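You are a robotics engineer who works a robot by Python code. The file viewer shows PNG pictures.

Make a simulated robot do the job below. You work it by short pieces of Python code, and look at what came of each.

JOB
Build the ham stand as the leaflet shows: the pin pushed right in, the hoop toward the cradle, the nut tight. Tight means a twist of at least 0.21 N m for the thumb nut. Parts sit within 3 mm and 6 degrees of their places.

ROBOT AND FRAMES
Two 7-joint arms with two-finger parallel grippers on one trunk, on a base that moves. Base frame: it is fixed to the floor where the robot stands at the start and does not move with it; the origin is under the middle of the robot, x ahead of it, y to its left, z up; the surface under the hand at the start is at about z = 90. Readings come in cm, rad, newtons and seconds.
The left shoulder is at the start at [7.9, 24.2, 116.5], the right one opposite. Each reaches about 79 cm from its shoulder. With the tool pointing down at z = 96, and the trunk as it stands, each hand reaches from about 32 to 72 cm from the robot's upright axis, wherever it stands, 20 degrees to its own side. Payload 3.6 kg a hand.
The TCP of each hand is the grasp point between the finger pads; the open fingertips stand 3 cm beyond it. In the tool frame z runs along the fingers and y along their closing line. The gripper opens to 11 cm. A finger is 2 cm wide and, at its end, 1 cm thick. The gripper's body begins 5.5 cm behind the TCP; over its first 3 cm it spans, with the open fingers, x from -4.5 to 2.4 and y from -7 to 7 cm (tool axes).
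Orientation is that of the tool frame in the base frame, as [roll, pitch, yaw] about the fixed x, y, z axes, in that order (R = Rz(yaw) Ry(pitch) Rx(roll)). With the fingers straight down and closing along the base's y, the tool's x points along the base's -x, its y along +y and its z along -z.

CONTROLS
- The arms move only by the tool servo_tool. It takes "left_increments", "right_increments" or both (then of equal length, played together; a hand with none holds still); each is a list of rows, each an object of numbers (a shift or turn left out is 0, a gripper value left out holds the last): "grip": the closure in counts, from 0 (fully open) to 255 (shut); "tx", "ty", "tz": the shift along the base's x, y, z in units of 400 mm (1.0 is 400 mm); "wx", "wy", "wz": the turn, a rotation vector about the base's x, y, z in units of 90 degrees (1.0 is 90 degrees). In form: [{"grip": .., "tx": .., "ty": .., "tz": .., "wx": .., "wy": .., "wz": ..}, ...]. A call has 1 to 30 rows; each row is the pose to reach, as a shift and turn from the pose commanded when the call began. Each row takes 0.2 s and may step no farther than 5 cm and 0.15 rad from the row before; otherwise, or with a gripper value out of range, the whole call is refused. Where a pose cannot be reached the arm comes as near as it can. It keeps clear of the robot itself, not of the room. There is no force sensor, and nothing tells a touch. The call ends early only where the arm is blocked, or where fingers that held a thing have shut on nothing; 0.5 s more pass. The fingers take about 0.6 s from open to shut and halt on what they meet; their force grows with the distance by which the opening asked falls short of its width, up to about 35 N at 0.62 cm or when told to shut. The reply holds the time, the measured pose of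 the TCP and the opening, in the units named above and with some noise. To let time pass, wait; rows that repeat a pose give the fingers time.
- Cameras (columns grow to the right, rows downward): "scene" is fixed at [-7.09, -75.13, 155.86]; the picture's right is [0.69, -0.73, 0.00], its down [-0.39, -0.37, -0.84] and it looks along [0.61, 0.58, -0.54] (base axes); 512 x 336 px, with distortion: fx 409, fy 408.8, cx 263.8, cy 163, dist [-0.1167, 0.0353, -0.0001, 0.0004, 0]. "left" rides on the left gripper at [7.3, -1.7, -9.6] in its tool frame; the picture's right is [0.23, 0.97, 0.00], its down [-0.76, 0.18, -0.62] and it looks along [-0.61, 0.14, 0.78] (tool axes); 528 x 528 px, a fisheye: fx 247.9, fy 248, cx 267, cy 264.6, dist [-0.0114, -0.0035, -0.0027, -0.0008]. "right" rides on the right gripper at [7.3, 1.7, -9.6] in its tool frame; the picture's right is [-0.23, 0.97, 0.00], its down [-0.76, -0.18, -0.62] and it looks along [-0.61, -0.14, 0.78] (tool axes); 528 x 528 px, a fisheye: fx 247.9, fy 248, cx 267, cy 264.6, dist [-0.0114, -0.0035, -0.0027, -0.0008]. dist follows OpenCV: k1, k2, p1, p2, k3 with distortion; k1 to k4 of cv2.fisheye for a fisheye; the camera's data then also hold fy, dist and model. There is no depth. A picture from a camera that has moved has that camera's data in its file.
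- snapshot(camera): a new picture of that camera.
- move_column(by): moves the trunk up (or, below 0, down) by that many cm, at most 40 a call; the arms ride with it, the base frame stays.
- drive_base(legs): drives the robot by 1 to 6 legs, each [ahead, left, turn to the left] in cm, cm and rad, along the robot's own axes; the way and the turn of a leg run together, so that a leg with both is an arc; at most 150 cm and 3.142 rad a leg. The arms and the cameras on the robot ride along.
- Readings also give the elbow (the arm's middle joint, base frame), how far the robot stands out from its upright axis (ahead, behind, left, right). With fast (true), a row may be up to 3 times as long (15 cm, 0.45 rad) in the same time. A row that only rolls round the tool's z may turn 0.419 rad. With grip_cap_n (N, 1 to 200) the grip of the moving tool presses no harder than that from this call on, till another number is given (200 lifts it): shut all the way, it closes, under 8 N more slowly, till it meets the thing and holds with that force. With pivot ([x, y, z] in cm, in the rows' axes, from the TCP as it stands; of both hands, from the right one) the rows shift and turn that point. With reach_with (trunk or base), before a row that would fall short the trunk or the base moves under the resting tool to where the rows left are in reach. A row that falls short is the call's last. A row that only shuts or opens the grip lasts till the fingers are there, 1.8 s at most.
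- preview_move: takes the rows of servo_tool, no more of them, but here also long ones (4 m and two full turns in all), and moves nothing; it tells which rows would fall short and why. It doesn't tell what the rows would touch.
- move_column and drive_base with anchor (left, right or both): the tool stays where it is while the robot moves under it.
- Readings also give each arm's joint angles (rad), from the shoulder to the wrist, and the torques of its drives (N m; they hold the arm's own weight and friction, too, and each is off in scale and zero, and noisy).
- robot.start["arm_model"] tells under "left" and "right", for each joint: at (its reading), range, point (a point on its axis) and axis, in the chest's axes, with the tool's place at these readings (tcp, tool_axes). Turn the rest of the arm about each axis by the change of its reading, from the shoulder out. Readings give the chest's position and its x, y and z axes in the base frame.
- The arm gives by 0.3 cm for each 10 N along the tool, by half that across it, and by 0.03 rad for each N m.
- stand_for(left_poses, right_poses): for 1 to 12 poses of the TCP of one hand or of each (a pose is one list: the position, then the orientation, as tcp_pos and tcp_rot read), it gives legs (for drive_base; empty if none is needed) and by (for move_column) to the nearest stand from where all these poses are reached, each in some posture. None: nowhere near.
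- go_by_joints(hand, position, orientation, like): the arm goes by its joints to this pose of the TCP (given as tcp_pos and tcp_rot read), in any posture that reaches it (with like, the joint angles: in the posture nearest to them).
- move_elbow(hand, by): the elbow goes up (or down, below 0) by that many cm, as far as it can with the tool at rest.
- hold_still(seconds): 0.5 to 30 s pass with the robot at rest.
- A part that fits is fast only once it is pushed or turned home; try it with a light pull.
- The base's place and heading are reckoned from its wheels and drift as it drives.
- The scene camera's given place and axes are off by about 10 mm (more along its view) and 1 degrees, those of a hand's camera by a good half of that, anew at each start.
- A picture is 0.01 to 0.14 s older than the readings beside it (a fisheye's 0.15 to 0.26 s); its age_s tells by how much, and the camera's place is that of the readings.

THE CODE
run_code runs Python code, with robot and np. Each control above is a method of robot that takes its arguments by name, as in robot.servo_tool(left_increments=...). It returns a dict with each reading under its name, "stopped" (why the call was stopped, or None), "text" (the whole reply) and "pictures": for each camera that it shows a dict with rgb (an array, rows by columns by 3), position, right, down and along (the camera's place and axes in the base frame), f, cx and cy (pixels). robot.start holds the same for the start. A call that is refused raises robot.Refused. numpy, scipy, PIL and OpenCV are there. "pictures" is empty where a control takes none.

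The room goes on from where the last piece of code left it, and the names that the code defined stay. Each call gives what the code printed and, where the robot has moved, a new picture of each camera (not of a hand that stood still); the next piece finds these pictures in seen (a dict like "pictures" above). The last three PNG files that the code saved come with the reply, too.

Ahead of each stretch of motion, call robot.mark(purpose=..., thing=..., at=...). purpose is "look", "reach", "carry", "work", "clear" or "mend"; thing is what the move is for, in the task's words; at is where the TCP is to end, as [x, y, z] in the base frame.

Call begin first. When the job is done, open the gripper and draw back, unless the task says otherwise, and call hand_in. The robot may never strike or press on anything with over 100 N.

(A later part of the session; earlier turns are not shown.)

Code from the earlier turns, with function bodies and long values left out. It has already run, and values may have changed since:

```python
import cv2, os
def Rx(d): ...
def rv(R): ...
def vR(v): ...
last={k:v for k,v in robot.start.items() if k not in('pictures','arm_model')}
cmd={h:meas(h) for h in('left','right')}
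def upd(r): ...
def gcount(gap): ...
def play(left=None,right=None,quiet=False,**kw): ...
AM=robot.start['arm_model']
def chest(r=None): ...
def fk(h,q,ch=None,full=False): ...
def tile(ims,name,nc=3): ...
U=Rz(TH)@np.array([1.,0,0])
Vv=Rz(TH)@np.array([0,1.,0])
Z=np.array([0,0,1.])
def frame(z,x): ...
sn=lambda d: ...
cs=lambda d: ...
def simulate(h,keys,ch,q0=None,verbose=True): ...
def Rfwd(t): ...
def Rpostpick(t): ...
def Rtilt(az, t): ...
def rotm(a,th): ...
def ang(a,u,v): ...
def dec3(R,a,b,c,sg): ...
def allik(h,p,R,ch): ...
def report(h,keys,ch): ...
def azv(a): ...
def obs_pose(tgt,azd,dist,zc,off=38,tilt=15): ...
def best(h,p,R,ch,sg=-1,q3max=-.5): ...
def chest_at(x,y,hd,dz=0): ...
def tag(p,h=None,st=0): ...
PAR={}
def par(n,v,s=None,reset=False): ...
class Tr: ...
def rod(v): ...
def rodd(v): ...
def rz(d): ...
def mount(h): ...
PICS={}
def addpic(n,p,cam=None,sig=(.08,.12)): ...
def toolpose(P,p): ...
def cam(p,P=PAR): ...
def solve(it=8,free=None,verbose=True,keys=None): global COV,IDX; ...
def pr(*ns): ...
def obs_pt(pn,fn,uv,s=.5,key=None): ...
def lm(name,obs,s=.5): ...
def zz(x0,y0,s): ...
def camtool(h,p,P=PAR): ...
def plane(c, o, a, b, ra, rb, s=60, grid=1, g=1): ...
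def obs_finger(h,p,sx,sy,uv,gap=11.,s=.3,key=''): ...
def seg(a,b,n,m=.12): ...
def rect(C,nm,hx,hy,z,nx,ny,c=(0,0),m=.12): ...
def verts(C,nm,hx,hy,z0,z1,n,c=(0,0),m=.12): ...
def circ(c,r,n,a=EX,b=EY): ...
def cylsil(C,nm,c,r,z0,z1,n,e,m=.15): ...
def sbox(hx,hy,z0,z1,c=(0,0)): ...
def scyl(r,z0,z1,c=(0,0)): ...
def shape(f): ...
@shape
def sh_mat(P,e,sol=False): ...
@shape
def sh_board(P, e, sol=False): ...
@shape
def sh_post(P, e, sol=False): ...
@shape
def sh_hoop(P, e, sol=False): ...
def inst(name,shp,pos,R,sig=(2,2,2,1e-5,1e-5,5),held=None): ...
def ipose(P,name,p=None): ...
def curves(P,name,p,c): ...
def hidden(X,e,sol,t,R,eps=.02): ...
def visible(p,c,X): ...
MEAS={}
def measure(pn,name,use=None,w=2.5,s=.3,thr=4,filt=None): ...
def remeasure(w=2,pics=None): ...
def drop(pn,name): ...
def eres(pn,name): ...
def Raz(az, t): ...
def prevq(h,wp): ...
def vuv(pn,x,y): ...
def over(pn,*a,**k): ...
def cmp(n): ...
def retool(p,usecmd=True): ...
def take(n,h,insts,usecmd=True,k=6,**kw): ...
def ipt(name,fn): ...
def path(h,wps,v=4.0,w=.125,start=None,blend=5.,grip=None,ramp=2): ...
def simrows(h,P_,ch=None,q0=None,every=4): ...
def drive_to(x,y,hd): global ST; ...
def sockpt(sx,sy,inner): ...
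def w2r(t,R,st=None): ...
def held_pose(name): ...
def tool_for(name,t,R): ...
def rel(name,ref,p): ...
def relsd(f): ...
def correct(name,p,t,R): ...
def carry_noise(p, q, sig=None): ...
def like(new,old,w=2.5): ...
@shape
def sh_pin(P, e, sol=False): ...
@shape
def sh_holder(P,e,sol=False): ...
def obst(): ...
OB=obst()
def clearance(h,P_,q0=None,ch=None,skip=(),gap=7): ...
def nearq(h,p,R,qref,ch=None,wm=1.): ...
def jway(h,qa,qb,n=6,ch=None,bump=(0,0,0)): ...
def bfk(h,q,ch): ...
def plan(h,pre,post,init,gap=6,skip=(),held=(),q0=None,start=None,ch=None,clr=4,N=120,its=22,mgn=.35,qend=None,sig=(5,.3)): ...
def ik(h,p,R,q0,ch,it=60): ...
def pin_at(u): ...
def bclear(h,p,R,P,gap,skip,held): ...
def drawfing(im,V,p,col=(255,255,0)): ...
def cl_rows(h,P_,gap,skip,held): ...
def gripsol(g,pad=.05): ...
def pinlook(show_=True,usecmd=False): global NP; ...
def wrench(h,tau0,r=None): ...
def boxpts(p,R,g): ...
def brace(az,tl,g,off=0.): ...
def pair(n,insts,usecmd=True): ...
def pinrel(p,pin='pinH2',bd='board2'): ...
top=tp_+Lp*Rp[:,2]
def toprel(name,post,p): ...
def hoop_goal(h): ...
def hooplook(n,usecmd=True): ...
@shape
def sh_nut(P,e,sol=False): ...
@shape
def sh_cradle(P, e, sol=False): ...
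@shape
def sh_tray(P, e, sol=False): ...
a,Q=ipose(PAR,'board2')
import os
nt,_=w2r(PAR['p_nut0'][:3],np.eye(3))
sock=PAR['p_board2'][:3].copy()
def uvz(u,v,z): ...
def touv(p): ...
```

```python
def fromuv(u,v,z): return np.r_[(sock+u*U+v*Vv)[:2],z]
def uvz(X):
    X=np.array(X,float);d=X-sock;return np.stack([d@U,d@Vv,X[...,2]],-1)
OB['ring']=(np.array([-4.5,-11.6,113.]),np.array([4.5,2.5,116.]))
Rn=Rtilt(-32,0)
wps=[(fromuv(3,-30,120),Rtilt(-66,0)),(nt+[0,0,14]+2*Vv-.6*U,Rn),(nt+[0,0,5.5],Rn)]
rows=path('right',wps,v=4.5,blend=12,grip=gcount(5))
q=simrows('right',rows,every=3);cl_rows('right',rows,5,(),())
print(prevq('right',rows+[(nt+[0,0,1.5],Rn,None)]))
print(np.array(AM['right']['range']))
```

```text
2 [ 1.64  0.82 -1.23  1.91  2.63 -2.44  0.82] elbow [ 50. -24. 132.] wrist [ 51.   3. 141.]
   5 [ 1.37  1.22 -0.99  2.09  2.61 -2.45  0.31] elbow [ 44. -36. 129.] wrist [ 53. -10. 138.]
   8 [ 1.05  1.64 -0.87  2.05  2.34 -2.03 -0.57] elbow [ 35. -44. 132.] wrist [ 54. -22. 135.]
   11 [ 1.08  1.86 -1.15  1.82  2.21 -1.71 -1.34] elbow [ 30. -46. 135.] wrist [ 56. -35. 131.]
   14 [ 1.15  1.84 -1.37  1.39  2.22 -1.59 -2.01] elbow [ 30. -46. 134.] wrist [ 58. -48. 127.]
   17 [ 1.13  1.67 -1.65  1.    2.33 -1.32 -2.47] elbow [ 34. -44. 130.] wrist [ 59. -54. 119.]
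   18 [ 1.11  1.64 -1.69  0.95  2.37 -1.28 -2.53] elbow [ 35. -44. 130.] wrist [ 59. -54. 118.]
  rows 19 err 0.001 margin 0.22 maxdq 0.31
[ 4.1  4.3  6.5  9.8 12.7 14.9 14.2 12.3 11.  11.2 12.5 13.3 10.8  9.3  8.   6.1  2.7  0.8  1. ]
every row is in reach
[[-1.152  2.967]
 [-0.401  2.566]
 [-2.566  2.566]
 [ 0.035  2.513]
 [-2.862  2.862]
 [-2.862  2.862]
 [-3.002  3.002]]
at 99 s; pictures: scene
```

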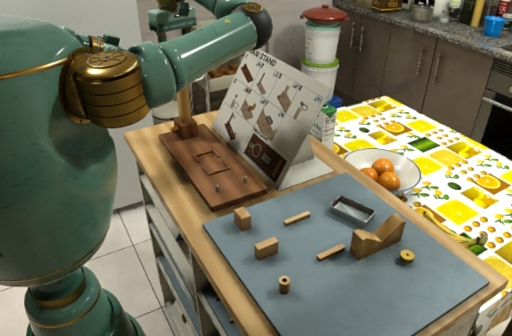

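```python
robot.mark(purpose='reach',thing='thumb nut',at=(nt+[0,0,1.6]).round(1).tolist())
play(right=rows,left=[(cmd['left'][0],cmd['left'][1],gcount(10.5))])
p=take('R44','right',['nut0','cradle0','tray0'],k=10)
tile([cv2.resize(p['rgb'],(800,800),interpolation=cv2.INTER_CUBIC),over('R44',PAR['p_nut0'][:3]+2*Vv,55,800)],'a.png',2)
```

```text
t 103.7 stopped None base [3.71, 2.13, 0.502] chest [5.77, 3.36, 130.7]
left [ 45.96  25.94 119.44] err [-0.156  0.076  0.268] rerr [ 0.01 -0.18  0.31] gap 10.47 
   q [0.909, 0.435, -0.934, 2.185, 0.754, -1.421, 1.108] tau [10.72, -0.39, 5.81, 2.17, -0.36, 0.49, 0.06] elbow [10.8, 46.32, 112.46]
right [ 58.55 -54.25  98.66] err [-0.223 -0.025  0.109] rerr [-0.02  0.35  0.32] gap 5.01 
   q [1.267, 1.656, -1.815, 0.974, 2.332, -1.299, -2.506] tau [4.14, 5.85, 5.18, -0.85, -0.07, -0.02, 0.11] elbow [33.94, -44.52, 129.82]
at 104 s; pictures: scene, right, left, a.png
```

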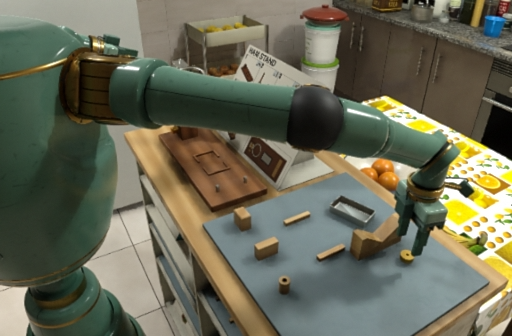

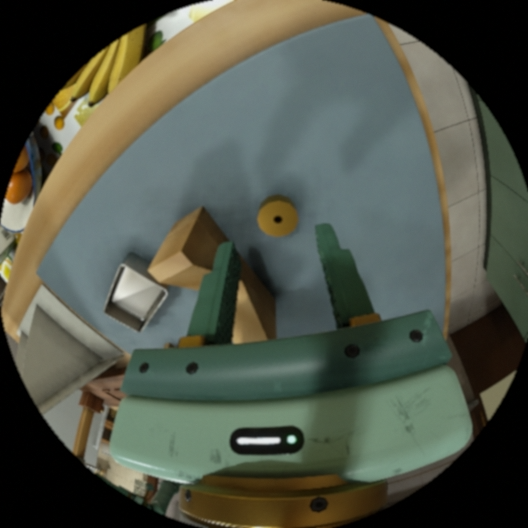

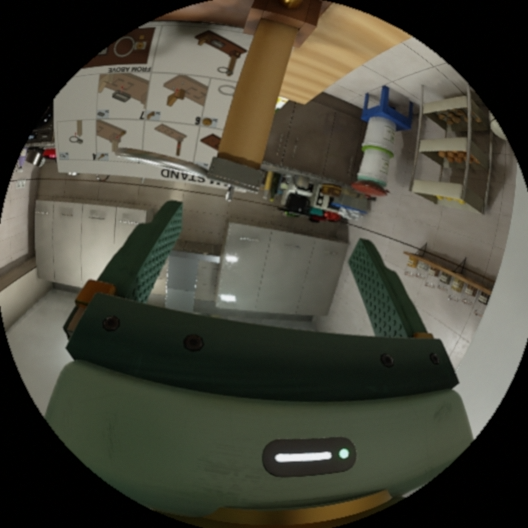

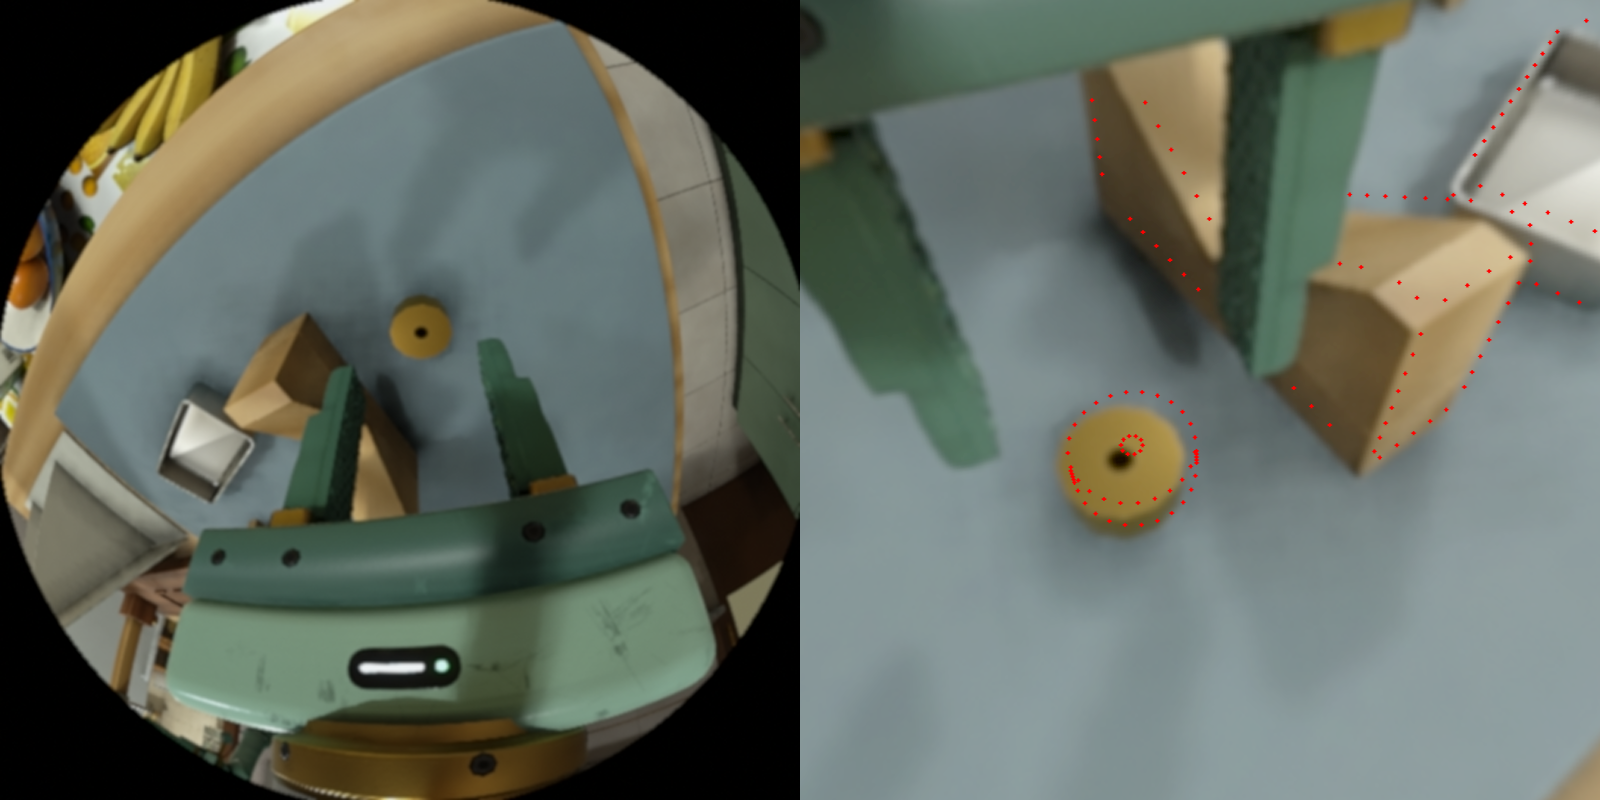

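```python
obs_pt('R44',ipt('nut0',lambda P:[0,0,0]),vuv('R44',1120-800,459),.4,key='nuthole')
obs_pt('R44',ipt('cradle0',lambda P:[P['d_cradle'][0]/2,-P['d_cradle'][1]/2,0]),vuv('R44',1361-800,477),.8,key='cr1')
obs_pt('R44',ipt('cradle0',lambda P:[P['d_cradle'][0]/2,-P['d_cradle'][1]/2,P['d_cradle'][2]]),vuv('R44',1414-800,331),.8,key='cr2')
solve()
measure('R44','nut0','top|und|hole',w=2);measure('R44','cradle0','v|te|sl|tf|b',w=2.5);measure('R44','tray0','t',w=2)
solve();remeasure(1.5,['R44']);solve()
pr('st2','n_R44','p_nut0','d_nut','p_cradle0','d_cradle','p_tray0','d_tray','m_right')
for k in MEAS:
    if k[0][1:]=='44':eres(*k)
tile([over('R44',PAR['p_nut0'][:3]+2*Vv,55,800),over('R44',PAR['p_tray0'][:3]+[0,0,2],25,800)],'a.png',2)
def intool(name,pn):
    def f():
        t,R=ipose(PAR,name,PICS[pn]);a,Q=toolpose(PAR,PICS[pn]);return Q.T@(t-a)
    return f
print(relsd(intool('nut0','R44')))
```

```text
its 5 step 0.0017
its 7 step 0.0019
its 8 step 0.0037
st2 [-0.259 -0.144 -0.088 -0.143  0.163 -0.304] +- [0.112 0.151 0.028 0.045 0.043 0.138]
n_R44 [-0.003  0.117  0.218  0.284 -0.062  0.009] +- [0.102 0.083 0.07  0.146 0.148 0.145]
p_nut0 [ 58.097 -54.854  92.831   0.      0.      0.   ] +- [0.064 0.06  0.058 0.    0.    0.   ]
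d_nut [1.488 1.124 0.266] +- [0.012 0.062 0.012]
p_cradle0 [ 57.124 -47.804  91.208   0.      0.     -1.607] +- [0.052 0.051 0.058 0.    0.    0.129]
d_cradle [12.291  3.178  6.098  2.694  1.187] +- [0.027 0.014 0.041 0.045 0.033]
p_tray0 [ 62.375 -37.607  90.727   0.      0.      1.327] +- [0.051 0.051 0.19  0.    0.    0.186]
d_tray [5.187 9.651 2.544] +- [0.019 0.026 0.195]
m_right [ 1.449 -0.111 -0.324 -0.37  -0.268 -0.158] +- [0.03  0.025 0.038 0.118 0.12  0.061]
R44 nut0 top:0.02(24) und:0.06(9) hole:-0.01(10)
R44 cradle0 bx+:-0.11(4) by-:0.05(8) v--:-0.35(6) v+-:0.30(8) v++:-0.24(8) te+:-0.07(4) sl++:0.14(6) tf++:0.27(2) sl+-:-0.05(2) tf+-:-0.12(2) sl--:0.10(7)
R44 tray0 tx-:0.97(4) tx+:-0.01(11) ty+:-0.33(2)
(array([0.25 , 0.209, 5.922]), array([0.034, 0.015, 0.056]))
at 104 s; pictures: a.png
```

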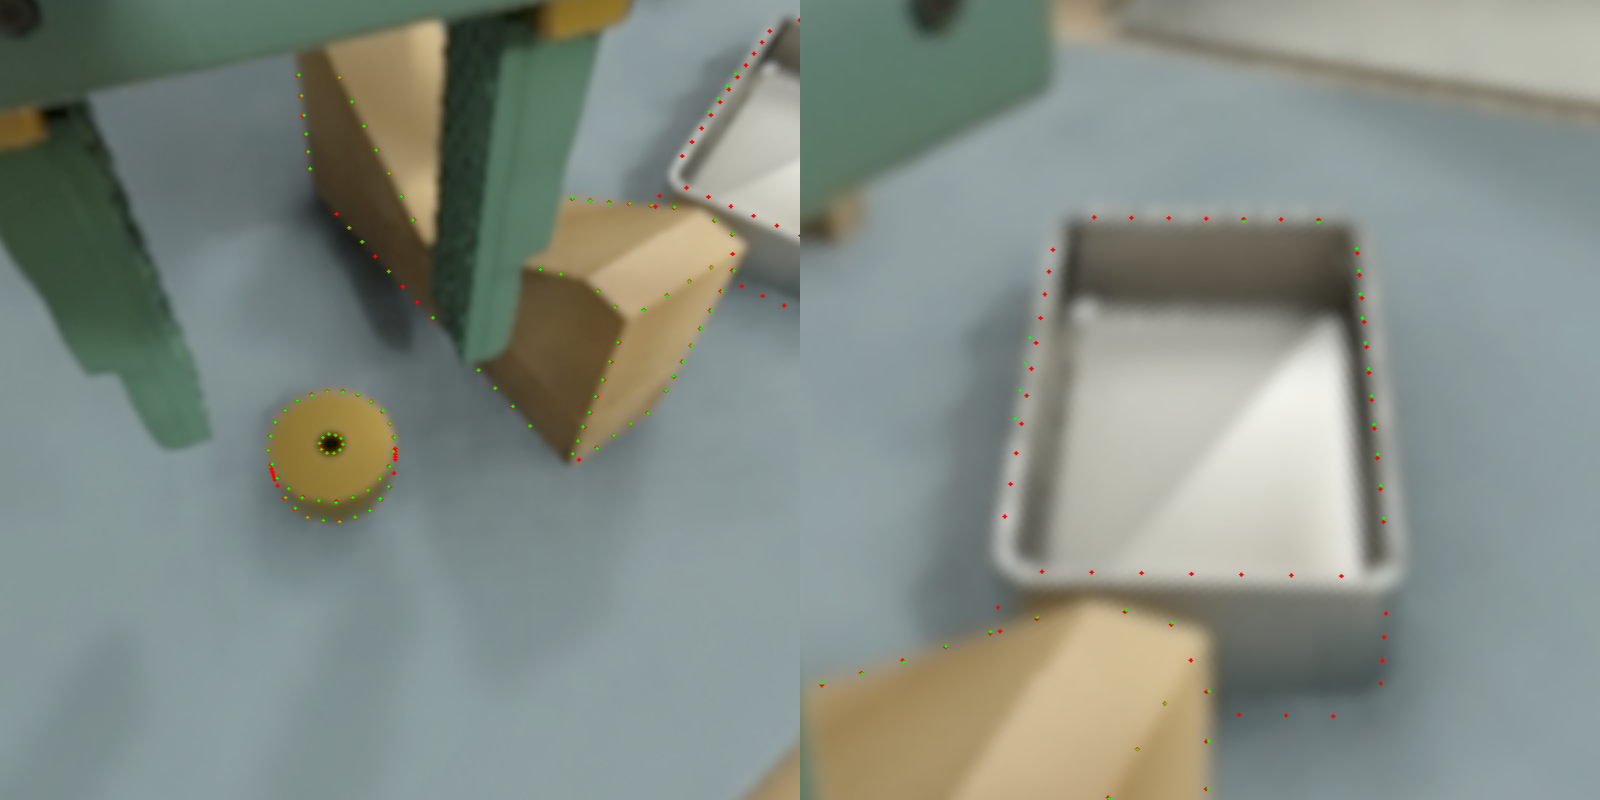

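```python
d=intool('nut0','R44')();a,Q=w2r(*toolpose(PAR,PICS['R44']))
print(a,np.degrees(rv(Q@Rn.T)))
tgt=cmd['right'][0]+Q@(d-[0,0,1.72])
print(tgt,tgt-cmd['right'][0])
rows=path('right',[(tgt,Rn)],v=2,grip=gcount(4.2))
play(right=rows)
p=take('R45','right',['nut0','cradle0','tray0'],k=10);carry_noise(p,PICS['R44'])
like('R45','R44',w=4);solve();remeasure(1.5,['R45']);solve()
print(relsd(intool('nut0','R45')));pr('n_R45','d_nut','m_right')
tile([over('R45',PAR['p_nut0'][:3]+1*Vv,55,800)],'a.png',1)
```

```text
[ 58.59  -54.118  98.858] [0.256 0.139 0.189]
[ 58.864 -54.516  94.347] [ 0.092 -0.291 -4.204]
t 105.1 stopped None base [3.71, 2.13, 0.502] chest [5.78, 3.35, 130.7]
left [ 45.98  25.94 119.43] err [-0.136  0.076  0.258] rerr [ 0.01 -0.18  0.31] gap 10.47 
   q [0.909, 0.435, -0.934, 2.185, 0.754, -1.421, 1.108] tau [10.73, -0.43, 5.82, 2.16, -0.35, 0.48, 0.05] elbow [10.8, 46.32, 112.46]
right [ 58.6  -54.41  94.33] err [-0.264  0.106 -0.017] rerr [-0.02  0.35  0.32] gap 4.21 
   q [1.164, 1.546, -1.925, 0.85, 2.492, -1.154, -2.655] tau [4.93, 7.36, 3.88, -1.62, -0.05, -0.03, 0.11] elbow [36.31, -42.86, 127.96]
its 8 step 0.0027
its 4 step 0.0027
(array([0.059, 0.219, 1.788]), array([0.037, 0.016, 0.049]))
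n_R45 [ 0.042  0.131  0.278  0.319 -0.041  0.14 ] +- [0.075 0.068 0.059 0.13  0.135 0.13 ]
d_nut [1.486 1.153 0.273] +- [0.009 0.037 0.008]
m_right [ 1.447 -0.109 -0.325 -0.335 -0.285 -0.17 ] +- [0.029 0.024 0.037 0.117 0.118 0.06 ]
at 105 s; pictures: scene, right, a.png
```

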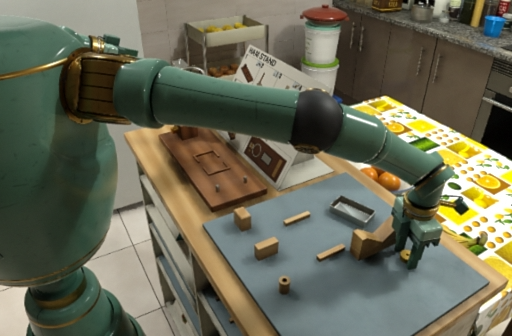

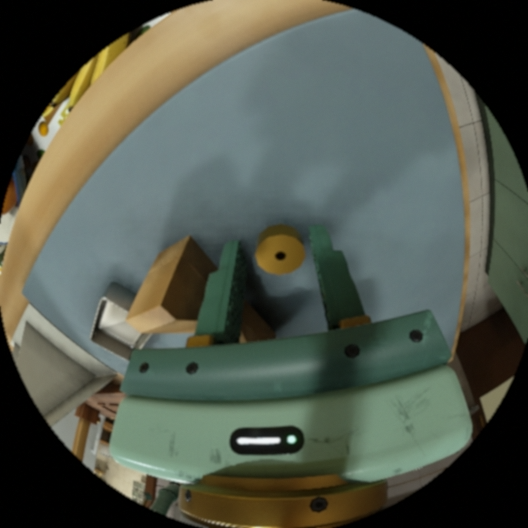

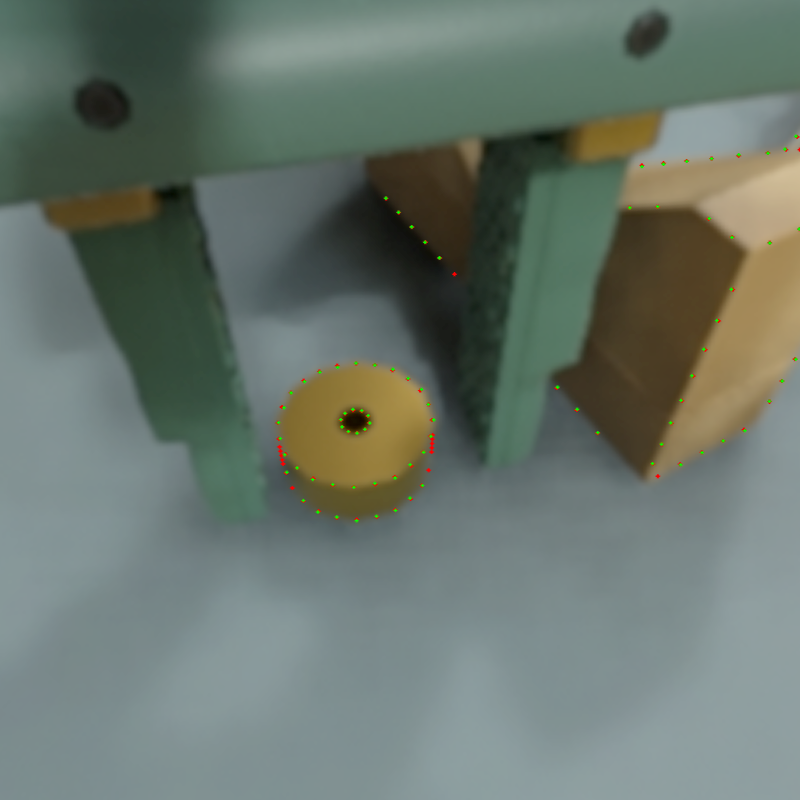

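```python
d=intool('nut0','R45')();a,Q=w2r(*toolpose(PAR,PICS['R45']))
tgt=cmd['right'][0]+Q@np.array([d[0],d[1],0])
play(right=[(tgt,Rn,gcount(3.6)),(tgt,Rn,255)],grip_cap_n=200)
robot.mark(purpose='carry',thing='thumb nut',at=[57.6,21.2,119.9])
play(right=path('right',[(tgt+[0,0,3],Rn)],v=2,grip=255))
inst('nutH','nut',[0,0,1.78],Rx(180) if False else np.diag([1.,-1,-1]),sig=(.2,.03,.1,.6,.6,1e-5),held='tool')
p=take('R46','right',['nutH','cradle0'],k=10);carry_noise(p,PICS['R45'])
measure('R46','nutH','top|und|hole',w=3);measure('R46','cradle0','v|te|sl|tf|b',w=3.5)
solve();remeasure(1.5,['R46']);solve();pr('p_nutH','n_R46','d_nut');eres('R46','nutH')
tile([over('R46',ipose(PAR,'nutH',p)[0],55,800)],'a.png',1)
```

```text
t 105.8 stopped None base [3.71, 2.13, 0.502] chest [5.77, 3.34, 130.7]
left [ 45.96  25.92 119.44] err [-0.156  0.056  0.268] rerr [ 0.01 -0.18  0.31] gap 10.47 
   q [0.909, 0.435, -0.934, 2.185, 0.754, -1.421, 1.108] tau [10.93, -0.27, 5.82, 2.36, -0.32, 0.47, 0.05] elbow [10.8, 46.32, 112.46]
right [ 58.52 -54.57  94.44] err [-0.28   0.163  0.094] rerr [-0.01  0.27  0.26] gap 2.7 
   q [1.161, 1.548, -1.925, 0.843, 2.501, -1.155, -2.662] tau [4.99, 6.98, 3.89, -2.12, 0.06, -0.08, 0.06] elbow [36.31, -42.86, 127.96]
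t 107.0 stopped None base [3.71, 2.13, 0.502] chest [5.78, 3.34, 130.7]
left [ 45.97  25.93 119.43] err [-0.146  0.066  0.258] rerr [ 0.01 -0.18  0.31] gap 10.47 
   q [0.909, 0.435, -0.934, 2.185, 0.754, -1.421, 1.108] tau [10.95, -0.04, 5.79, 2.39, -0.3, 0.44, 0.05] elbow [10.8, 46.32, 112.46]
right [ 58.62 -54.66  97.43] err [-0.18   0.073  0.084] rerr [-0.04  0.43  0.26] gap 2.7 
   q [1.22, 1.614, -1.843, 0.909, 2.395, -1.253, -2.571] tau [5.03, 6.52, 4.76, -1.67, 0.08, -0.19, 0.06] elbow [35.29, -43.97, 129.54]
its 7 step 0.001
its 3 step 0.0024
p_nutH [-0.053 -0.009  1.712  0.232 -0.256  0.   ] +- [0.05  0.015 0.066 0.546 0.535 0.   ]
n_R46 [-0.029  0.025 -0.114  0.106 -0.092  0.3  ] +- [0.062 0.061 0.056 0.174 0.144 0.153]
d_nut [1.488 1.157 0.277] +- [0.008 0.03  0.006]
R46 nutH top:-0.26(11) und:0.07(9) hole:-0.07(10)
at 107 s; pictures: scene, right, a.png
```

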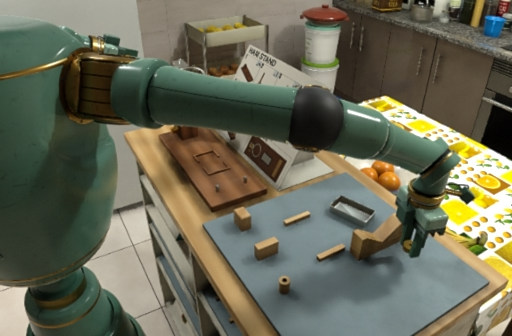

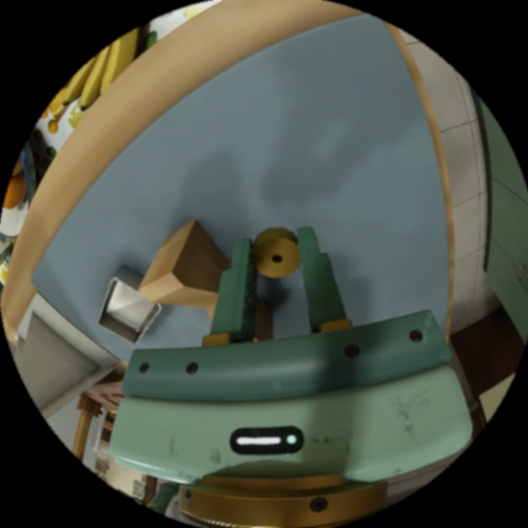

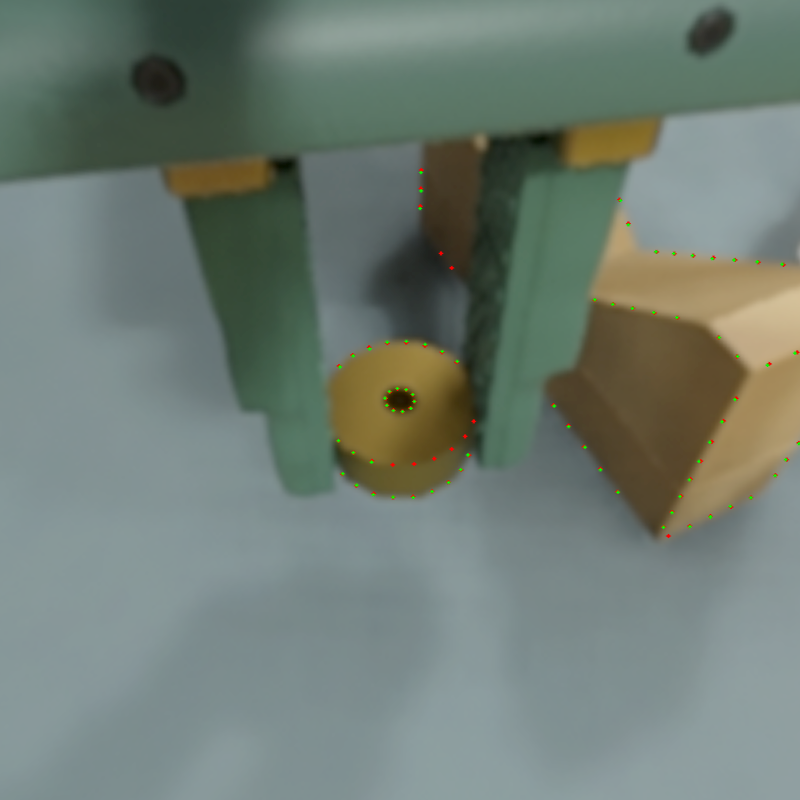

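```python
def studtip(post='post6'):
    a,Q=ipose(PAR,post);return a+Q@[0,0,PAR['d_post'][2]+PAR['d_stud'][1]],Q
tip,Qp=studtip();print(tip)
HN=PAR['p_nut0'][2]-91.17;print(HN)
Rs=Rtilt(105,0)
hv,Rh=w2r(tip+[0,0,1.3+HN+1.71],Rs)
p0=cmd['right'][0]
wps=[(p0+[0,0,11]-.5*U,Rtilt(-27,0)),(fromuv(6,-42,119),Rtilt(25,0)),(fromuv(0,-14,124.5),Rtilt(85,0)),(hv+[0,0,1.8]-1.5*Vv,Rh),(hv,Rh)]
rows=path('right',wps,v=4.2,blend=8,grip=255)
q=simrows('right',rows,every=2);cl_rows('right',rows,2.7,(),[[0,0,2.5,1.5]])
print(prevq('right',rows))
print(last['left_elbow'],last['chest position'])
```

```text
[ 57.162  21.065 117.139]
1.626114558319216
   1 [ 1.29  1.69 -1.73  0.99  2.3  -1.4  -2.49] elbow [ 33. -45. 130.] wrist [ 59. -55. 120.]
   3 [ 1.34  1.81 -1.52  1.19  2.22 -1.65 -2.35] elbow [ 30. -46. 132.] wrist [ 58. -53. 127.]
   5 [ 1.34  1.89 -1.41  1.52  2.21 -1.75 -2.23] elbow [ 28. -47. 133.] wrist [ 57. -46. 130.]
   7 [ 1.33  1.9  -1.31  1.79  2.24 -1.85 -2.12] elbow [ 28. -47. 134.] wrist [ 55. -38. 132.]
   9 [ 1.32  1.83 -1.19  1.98  2.32 -1.97 -2.  ] elbow [ 30. -46. 133.] wrist [ 54. -31. 135.]
   11 [ 1.3   1.68 -1.04  2.1   2.45 -2.14 -1.84] elbow [ 34. -45. 132.] wrist [ 53. -23. 137.]
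   13 [ 1.35  1.45 -0.97  2.12  2.59 -2.35 -1.68] elbow [ 39. -41. 130.] wrist [ 53. -16. 139.]
   15 [ 1.44  1.21 -1.02  2.07  2.69 -2.51 -1.63] elbow [ 44. -35. 130.] wrist [ 53. -10. 140.]
   17 [ 1.52  0.99 -1.07  1.96  2.74 -2.6  -1.68] elbow [ 48. -29. 130.] wrist [ 53.  -3. 141.]
   19 [ 1.57  0.77 -1.09  1.81  2.76 -2.68 -1.78] elbow [ 50. -22. 130.] wrist [ 53.   3. 143.]
   21 [ 1.57  0.53 -1.07  1.58  2.75 -2.79 -1.94] elbow [ 50. -15. 130.] wrist [ 54.  11. 143.]
   23 [ 1.56  0.24 -0.99  1.21  2.58 -2.86 -2.26] elbow [ 49.  -7. 130.] wrist [ 56.  18. 143.]
   25 [ 1.51  0.11 -0.88  1.04  2.37 -2.86 -2.42] elbow [ 47.  -3. 129.] wrist [ 57.  21. 141.]
  rows 26 err 0.001 margin 0.00 maxdq 0.21
[ 2.5  3.1  5.8  7.7  8.8 10.  11.4 13.5 16.1 14.1 13.1 13.4 14.8 16.  16.7 17.5 15.3 12.4  9.5  7.1  5.   4.2  4.1  3.1  2.   1. ]
every row is in reach
[10.8, 46.32, 112.46] [5.78, 3.34, 130.7]
at 107 s; pictures: scene
```

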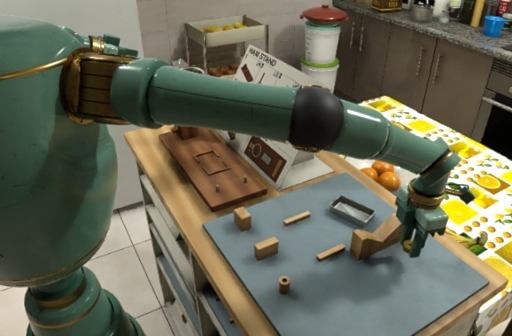

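```python
def sweep(h,p,R,q,ch=None,n=16,st=.12):
    ch=ch or chest();q=np.array(q,float);out=[]
    prevn=None
    for i in range(n):
        q,e,m,P=ik(h,p,R,q,ch,40);print(q.round(2),'e %.3f m %.2f'%(e,m),P[3].round(0))
        t,Q,P,Ax=fk(h,q,ch,True);J=np.c_[np.cross(Ax,t-P)/30,Ax].T;nv=np.linalg.svd(J)[2][-1]
        if (prevn is None and nv[0]<0) or (prevn is not None and nv@prevn<0): nv=-nv
        prevn=nv;q=q+st*nv
sweep('right',hv,Rh,q,st=.2)
print()
sweep('right',hv-[0,0,3],Rh,q,st=.2,n=8)
```

```text
[ 1.51  0.11 -0.88  1.04  2.37 -2.86 -2.42] e 0.001 m 0.00 [ 47.  -3. 129.]
[ 1.54  0.13 -0.96  1.04  2.33 -2.73 -2.52] e 0.000 m 0.14 [ 47.  -3. 129.]
[ 1.59  0.16 -1.06  1.04  2.31 -2.59 -2.61] e 0.000 m 0.27 [ 48.  -4. 131.]
[ 1.64  0.18 -1.17  1.04  2.32 -2.47 -2.69] e 0.000 m 0.31 [ 48.  -4. 132.]
[ 1.69  0.2  -1.29  1.04  2.34 -2.34 -2.77] e 0.000 m 0.23 [ 48.  -5. 133.]
[ 1.76  0.21 -1.42  1.04  2.38 -2.23 -2.84] e 0.000 m 0.16 [ 48.  -5. 135.]
[ 1.82  0.22 -1.55  1.04  2.43 -2.12 -2.91] e 0.000 m 0.09 [ 48.  -6. 136.]
[ 1.89  0.22 -1.68  1.04  2.48 -2.02 -2.98] e 0.000 m 0.02 [ 47.  -6. 138.]
[ 1.9   0.21 -1.72  1.04  2.5  -1.99 -3.  ] e 0.001 m 0.00 [ 47.  -6. 138.]
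[ 1.9   0.21 -1.72  1.04  2.5  -1.99 -3.  ] e 0.001 m 0.00 [ 47.  -6. 138.]
[ 1.9   0.21 -1.72  1.04  2.5  -1.99 -3.  ] e 0.001 m 0.00 [ 47.  -6. 138.]
[ 1.9   0.21 -1.72  1.04  2.5  -1.99 -3.  ] e 0.001 m 0.00 [ 47.  -6. 138.]
[ 1.9   0.21 -1.72  1.04  2.5  -1.99 -3.  ] e 0.001 m 0.00 [ 47.  -6. 138.]
[ 1.9   0.21 -1.72  1.04  2.5  -1.99 -3.  ] e 0.001 m 0.00 [ 47.  -6. 138.]
[ 1.9   0.21 -1.72  1.04  2.5  -1.99 -3.  ] e 0.001 m 0.00 [ 47.  -6. 138.]
[ 1.9   0.21 -1.72  1.04  2.5  -1.99 -3.  ] e 0.001 m 0.00 [ 47.  -6. 138.]

[ 1.42  0.09 -0.82  1.08  2.27 -2.86 -2.44] e 0.001 m 0.00 [ 47.  -3. 126.]
[ 1.45  0.12 -0.9   1.08  2.23 -2.73 -2.53] e 0.000 m 0.14 [ 47.  -3. 127.]
[ 1.49  0.15 -1.    1.08  2.22 -2.59 -2.62] e 0.000 m 0.27 [ 48.  -4. 128.]
[ 1.55  0.18 -1.11  1.08  2.23 -2.46 -2.7 ] e 0.000 m 0.30 [ 48.  -5. 129.]
[ 1.6   0.21 -1.23  1.08  2.25 -2.34 -2.77] e 0.000 m 0.23 [ 48.  -5. 131.]
[ 1.67  0.22 -1.36  1.08  2.28 -2.22 -2.84] e 0.000 m 0.16 [ 48.  -6. 132.]
[ 1.73  0.23 -1.49  1.08  2.33 -2.11 -2.9 ] e 0.000 m 0.10 [ 48.  -6. 134.]
[ 1.8   0.24 -1.62  1.08  2.38 -2.   -2.97] e 0.000 m 0.03 [ 48.  -6. 136.]
at 107 s; pictures: none, as the robot has not moved
```

```python
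Rs=Rtilt(100,0)
hv,Rh=w2r(tip+[0,0,1.2+HN+1.71],Rs)
for (u1,z1,u2,z2) in[(6,119,0,124.5),(11,116,4,124),(12,112,4,123.5),(2,119,-4,124),(10,122,3,124.5)]:
    wps=[(p0+[0,0,11]-.5*U,Rtilt(-24,0)),(fromuv(u1,-42,z1),Rtilt(30,0)),(fromuv(u2,-15,z2),Rtilt(80,0)),(hv+[0,0,1.8]-1.5*Vv,Rh),(hv,Rh)]
    rows=path('right',wps,v=4.2,blend=8,grip=255)
    q=simrows('right',rows,every=40);cl_rows('right',rows,2.7,(),[[0,0,2.5,1.5]])
```

```text
23 [ 1.51  0.1  -0.88  1.04  2.37 -2.86 -2.33] elbow [ 47.  -3. 129.] wrist [ 57.  21. 141.]
  rows 24 err 0.001 margin 0.00 maxdq 0.21
[ 2.5  3.2  5.9  7.8  9.  10.2 11.8 14.1 15.1 13.3 13.  14.1 15.7 16.5 17.5 14.9 11.4  8.2  5.5  4.1  4.   3.   1.9  0.9]
   23 [ 1.56  0.14 -1.01  1.04  2.31 -2.66 -2.48] elbow [ 47.  -4. 130.] wrist [ 57.  21. 141.]
  rows 24 err 0.001 margin 0.20 maxdq 0.16
[ 2.5  3.1  5.8  7.6  8.5  9.4 10.8 13.2 12.8 10.   8.9  9.8 10.5 11.7 13.  13.6 10.2  7.   4.6  3.8  3.8  2.9  1.9  0.9]
   23 [ 1.62  0.17 -1.14  1.04  2.31 -2.5  -2.58] elbow [ 48.  -4. 131.] wrist [ 57.  21. 141.]
  rows 24 err 0.001 margin 0.32 maxdq 0.16
[ 2.5  3.1  5.8  7.3  7.9  8.3  9.5 11.6 10.9  7.3  5.6  6.8  8.3  9.8 11.5 13.1  9.7  6.5  4.   3.4  3.6  2.9  1.9  0.9]
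   24 [ 1.51  0.1  -0.88  1.04  2.37 -2.86 -2.33] elbow [ 47.  -3. 129.] wrist [ 57.  21. 141.]
  rows 25 err 0.001 margin 0.00 maxdq 0.24
[ 2.5  3.1  5.8  7.8  8.8 10.  11.3 13.3 15.8 15.1 14.8 15.6 17.4 19.2 18.7 16.3 13.8 10.4  7.2  4.7  3.8  3.8  2.9  1.9  0.9]
   23 [ 1.51  0.1  -0.88  1.04  2.37 -2.86 -2.33] elbow [ 47.  -3. 129.] wrist [ 57.  21. 141.]
  rows 24 err 0.001 margin 0.00 maxdq 0.17
[ 2.5  3.2  6.   8.   9.5 11.1 13.  15.7 15.6 13.9 13.6 13.8 13.9 14.6 15.5 15.  11.4  8.2  5.5  4.2  4.   3.   1.9  0.9]
at 107 s; pictures: none, as the robot has not moved
```

```python
wps=[(p0+[0,0,11]-.5*U,Rtilt(-24,0)),(fromuv(11.5,-42,112.5),Rtilt(30,0)),(fromuv(3.7,-15,123.5),Rtilt(80,0)),(hv+[0,0,1.8]-1.5*Vv,Rh),(hv,Rh)]
rows=path('right',wps,v=4.2,blend=8,grip=255)
robot.mark(purpose='carry',thing='thumb nut',at=(hv-[0,0,2]).round(1).tolist())
play(right=rows)
R_,L_=pair(47,['board2','post6','hoop2','nutH'])
carry_noise(L_,PICS['L43'])
tile([over('R47',tip,50,800,upv=Vv),over('L47',tip,28,800)],'a.png',2)
```

```text
t 112.2 stopped None base [3.71, 2.13, 0.502] chest [5.88, 3.4, 130.56]
left [ 45.98  25.97 119.43] err [-0.136  0.106  0.258] rerr [-0.03 -0.18  0.2 ] gap 10.47 
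   q [0.911, 0.435, -0.934, 2.187, 0.757, -1.426, 1.108] tau [11.15, -0.01, 5.89, 2.1, -0.34, 0.56, -0.01] elbow [11.21, 46.48, 112.28]
right [ 57.16  21.44 122.15] err [-0.158  0.074  0.21 ] rerr [-0.16 -0.13  0.29] gap 2.7 
   q [1.653, 0.18, -1.192, 1.042, 2.335, -2.457, -2.604] tau [18.88, -0.35, 6.16, 2.67, -0.01, 0.0, 0.03] elbow [47.74, -4.53, 132.32]
at 112 s; pictures: scene, right, a.png
```

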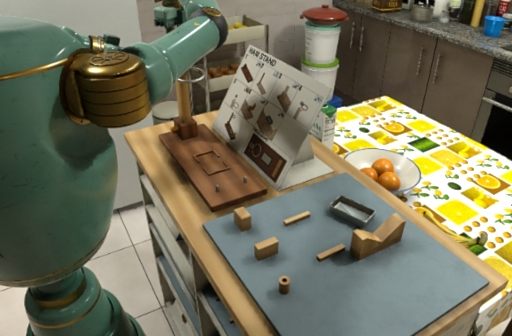

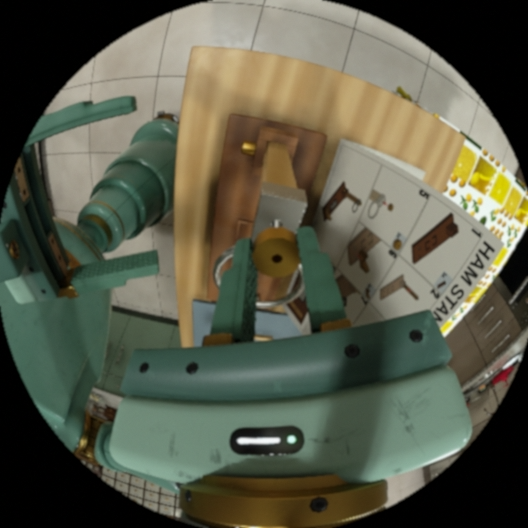

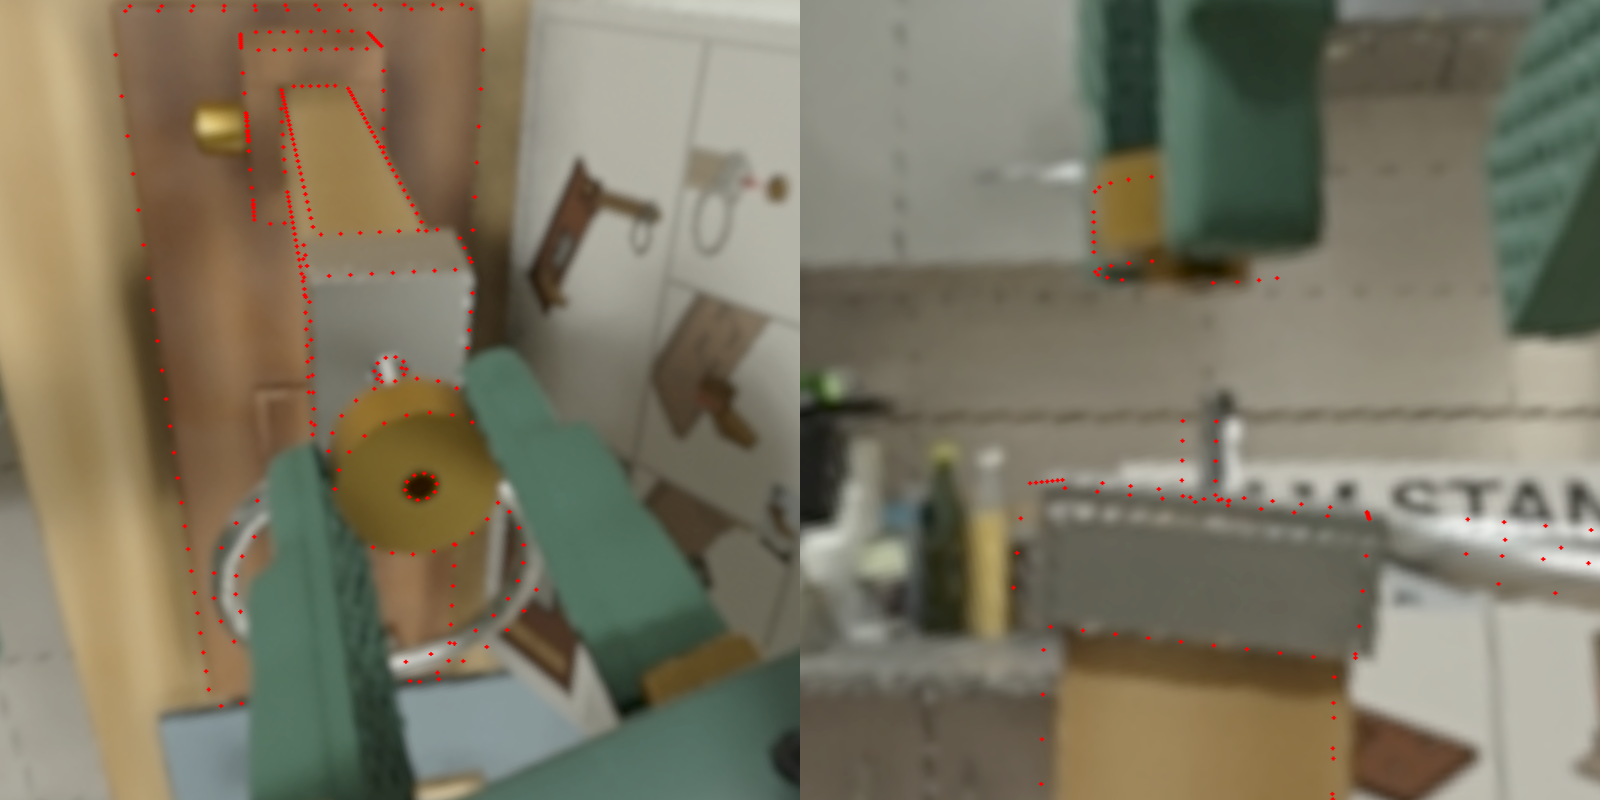

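```python
par('d_collar',[.8,1.65],[.1,.06])
@shape
def sh_nut(P,e,sol=False):
    r,h,hr=P['d_nut'];rc,H=P['d_collar'];C={}
    if sol: return [scyl(r,-h,0),scyl(rc,-H,-h)]
    C['top']=circ([0,0,0],r-.02,24);C['und']=circ([0,0,-h],r-.02,24);cylsil(C,'s',(0,0),r,-h,0,5,e,.25);C['hole']=circ([0,0,0],hr,10)
    cylsil(C,'cs',(0,0),rc,-H,-h,3,e,.35);C['cb']=circ([0,0,-H],rc-.01,16);return C
obs_pt('L47',ipt('nutH',lambda P:[0,0,-P['d_collar'][1]]),vuv('L47',1196-800,287),1.,key='nb')
obs_pt('L47',ipt('post6',lambda P:[0,0,P['d_post'][2]+P['d_stud'][1]]),vuv('L47',1222-800,395),.7,key='tip')
measure('R47','nutH','top|und|hole',w=2);measure('R47','hoop2','ty\\+|tx|by\\+|r',w=2);measure('R47','post6','v\\+\\+|v--',w=2);measure('R47','board2','tx|ty|stx',w=2.5)
measure('L47','post6','v',w=5);measure('L47','hoop2','v|bx-',w=4)
solve();measure('L47','nutH','top|und|s|cs',w=2.5);remeasure(2,['R47','L47']);solve();remeasure(1.5,['R47','L47']);solve()
for k in MEAS:
    if k[0][1:]=='47':eres(*k)
pr('p_nutH','d_collar','d_stud','n_R47','n_L47','p_post6','p_hoop2','st2')
def nutrel(pn,post='post6',nut='nutH'):
    def f():
        t,R=ipose(PAR,nut,PICS[pn]);a,Q=studtip(post);return np.r_[Q.T@(t-R[:,2]*PAR['d_collar'][1]-a),np.degrees(np.cross([0,0,1],Q.T@R[:,2]))[:2]]
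    return f
print(relsd(nutrel('R47')))
tip,Qp=studtip()
tile([over('R47',tip,30,800,upv=Vv),over('L47',tip+[0,0,.5],22,800)],'a.png',2)
```

```text
its 8 step 0.0166
its 8 step 0.0046
its 8 step 0.0044
R47 nutH top:0.04(13) und:-0.05(9) hole:-0.09(10)
R47 hoop2 tx-:-0.09(4) tx+:-0.02(4) ty+:0.07(5) by+:-0.08(5) ro:-0.24(13) ri:0.18(9)
R47 post6 v--:0.09(14) v++:-0.15(21)
R47 board2 tx-:0.02(20) tx+:-0.12(6) ty-:0.12(4) ty+:-0.12(1) stx-:-0.16(3) stx+:0.05(5)
L47 post6 v--:-0.04(27) v-+:-0.02(25) v+-:-0.07(26)
L47 hoop2 bx-:0.11(9) v--:-0.11(2) v-+:0.36(3)
L47 nutH top:0.22(4) und:-0.38(6) sb:-0.67(2) csa:0.08(3) csb:0.31(2)
p_nutH [-0.006 -0.002  1.656  0.206 -0.22   0.   ] +- [0.032 0.013 0.043 0.465 0.443 0.   ]
d_collar [0.739 1.662] +- [0.018 0.051]
d_stud [0.243 2.063] +- [0.004 0.067]
n_R47 [-0.061  0.097  0.174 -0.408  0.135 -0.275] +- [0.066 0.059 0.057 0.121 0.146 0.156]
n_L47 [ 0.109  0.067  0.008 -0.074 -0.029  0.169] +- [0.079 0.062 0.062 0.141 0.232 0.232]
p_post6 [0.006 0.022 0.005 0.958 0.162 0.011] +- [0.034 0.042 0.029 0.126 0.158 0.31 ]
p_hoop2 [ 0.017 -0.096 23.528  4.95  -0.583 -0.116] +- [0.025 0.016 0.051 0.209 0.357 0.325]
st2 [-0.239 -0.077 -0.076 -0.155  0.13  -0.266] +- [0.092 0.12  0.028 0.041 0.039 0.112]
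(array([-0.209,  0.247,  1.573, -1.759, -0.152]), array([0.033, 0.024, 0.077, 0.463, 0.479]))
at 112 s; pictures: a.png
```

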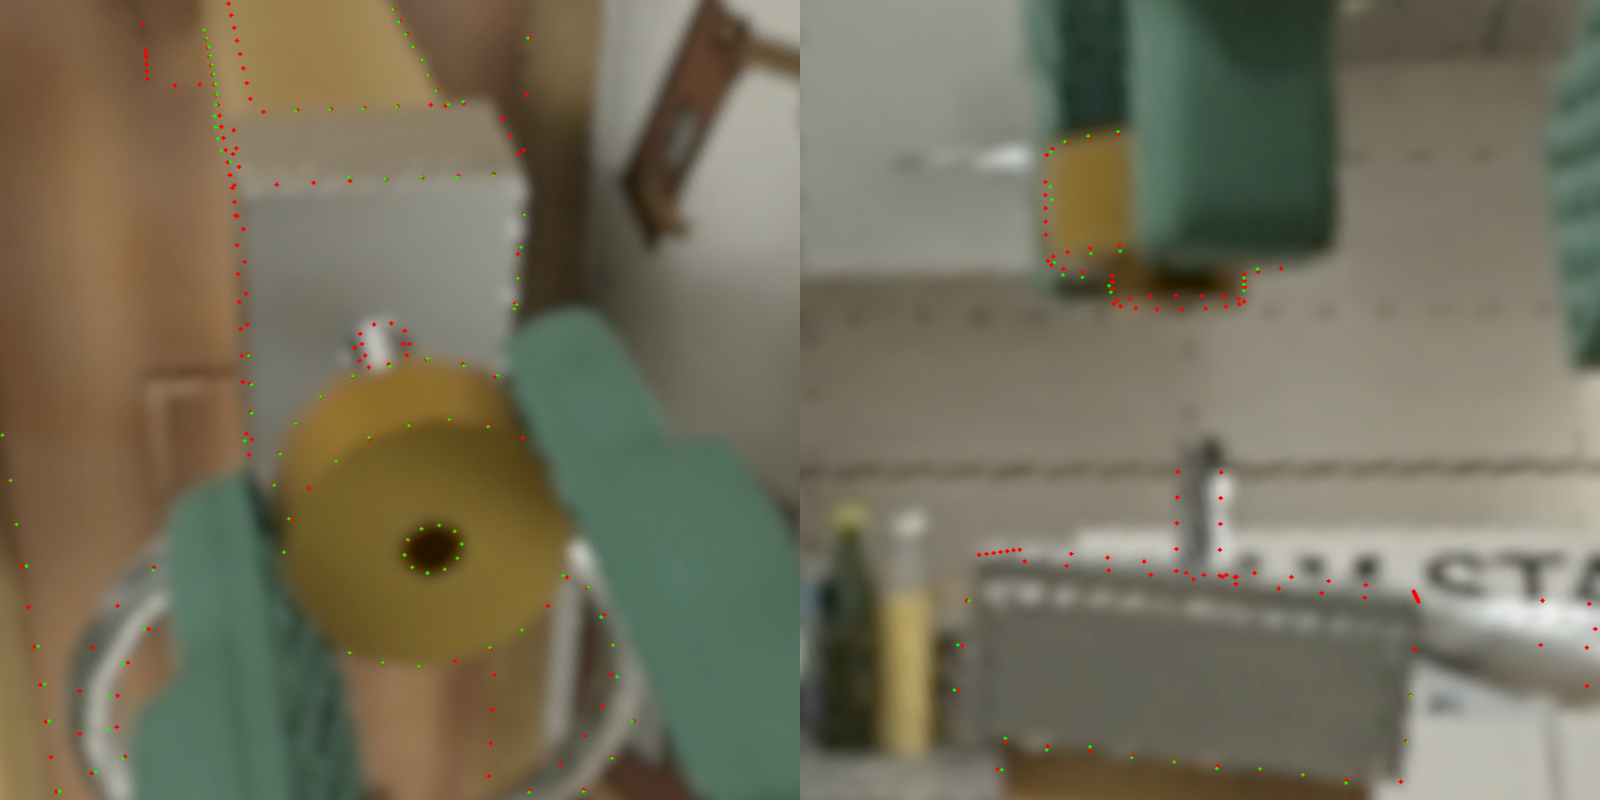

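```python
def nut_target(p,dz,off=(0,0),post='post6',nut='nutH',lean=1.):
    a,Q=studtip(post);t,R=ipose(PAR,nut,p);z=Q[:,2]*lean+(1-lean)*Z;z/=np.linalg.norm(z)
    Rt=vR(np.cross(R[:,2],z))@R
    return correct(nut,p,a+Q@[off[0],off[1],dz]+z*PAR['d_collar'][1],Rt)
c1=nut_target(PICS['R47'],.3,(-.01,-.02),lean=.7)
print(c1[0]-cmd['right'][0],np.degrees(rv(c1[1]@cmd['right'][1].T)))
play(right=path('right',[c1],v=1,grip=255))
R_,L_=pair(48,['board2','post6','hoop2','nutH']);carry_noise(L_,PICS['L47']);carry_noise(R_,PICS['R47'])
like('R48','R47',3);like('L48','L47',2.5);solve();remeasure(1.5,['R48','L48']);solve()
for k in MEAS:
    if k[0][1:]=='48':eres(*k)
print(relsd(nutrel('R48')));pr('n_R48','n_L48','p_nutH')
tip,Qp=studtip()
tile([over('R48',tip,30,800,upv=Vv),over('L48',tip+[0,0,.5],18,800)],'a.png',2)
```

```text
[ 0.111 -0.369 -1.279] [ 1.448 -0.284  0.001]
t 113.3 stopped None base [3.71, 2.13, 0.502] chest [5.87, 3.38, 130.56]
left [ 45.97  25.97 119.43] err [-0.146  0.106  0.258] rerr [-0.03 -0.18  0.2 ] gap 10.47 
   q [0.911, 0.435, -0.934, 2.187, 0.757, -1.424, 1.108] tau [10.98, -0.8, 5.77, 2.1, -0.32, 0.46, 0.04] elbow [11.21, 46.48, 112.28]
right [ 57.19  21.06 120.82] err [-0.239  0.063  0.159] rerr [-0.12 -0.33  0.28] gap 2.7 
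   q [1.604, 0.218, -1.164, 1.114, 2.274, -2.416, -2.618] tau [18.85, -0.64, 6.11, 2.36, 0.11, -0.15, 0.06] elbow [48.51, -5.5, 130.94]
its 8 step 0.0389
its 8 step 0.0051
R48 nutH top:-0.01(13) und:0.03(9) hole:-0.14(10)
R48 hoop2 tx-:0.19(7) tx+:-0.20(3) ty+:-0.60(5) by+:0.04(4) ro:-0.47(13) ri:0.11(9)
R48 post6 v--:0.15(14) v++:-0.12(23)
R48 board2 tx-:0.13(16) tx+:0.08(8) ty-:-0.15(2) ty+:0.28(12) stx-:-0.19(4) stx+:-0.01(4)
L48 post6 v--:0.03(27) v-+:0.00(25) v+-:-0.05(26)
L48 hoop2 bx-:0.07(9) v--:-0.06(2) v-+:0.20(3)
L48 nutH top:0.27(2) und:0.05(4) sb:-0.58(5) csa:0.19(3) csb:0.43(3)
(array([ 0.148, -0.013,  0.064, -0.169, -0.007]), array([0.027, 0.019, 0.081, 0.426, 0.442]))
n_R48 [ 0.039  0.074 -0.032 -0.544  0.143 -0.103] +- [0.054 0.05  0.049 0.119 0.13  0.142]
n_L48 [ 0.048  0.07   0.02  -0.102 -0.036  0.163] +- [0.077 0.058 0.058 0.132 0.235 0.226]
p_nutH [0.032 0.005 1.612 0.234 0.048 0.   ] +- [0.028 0.012 0.037 0.433 0.404 0.   ]
at 113 s; pictures: scene, right, a.png
```

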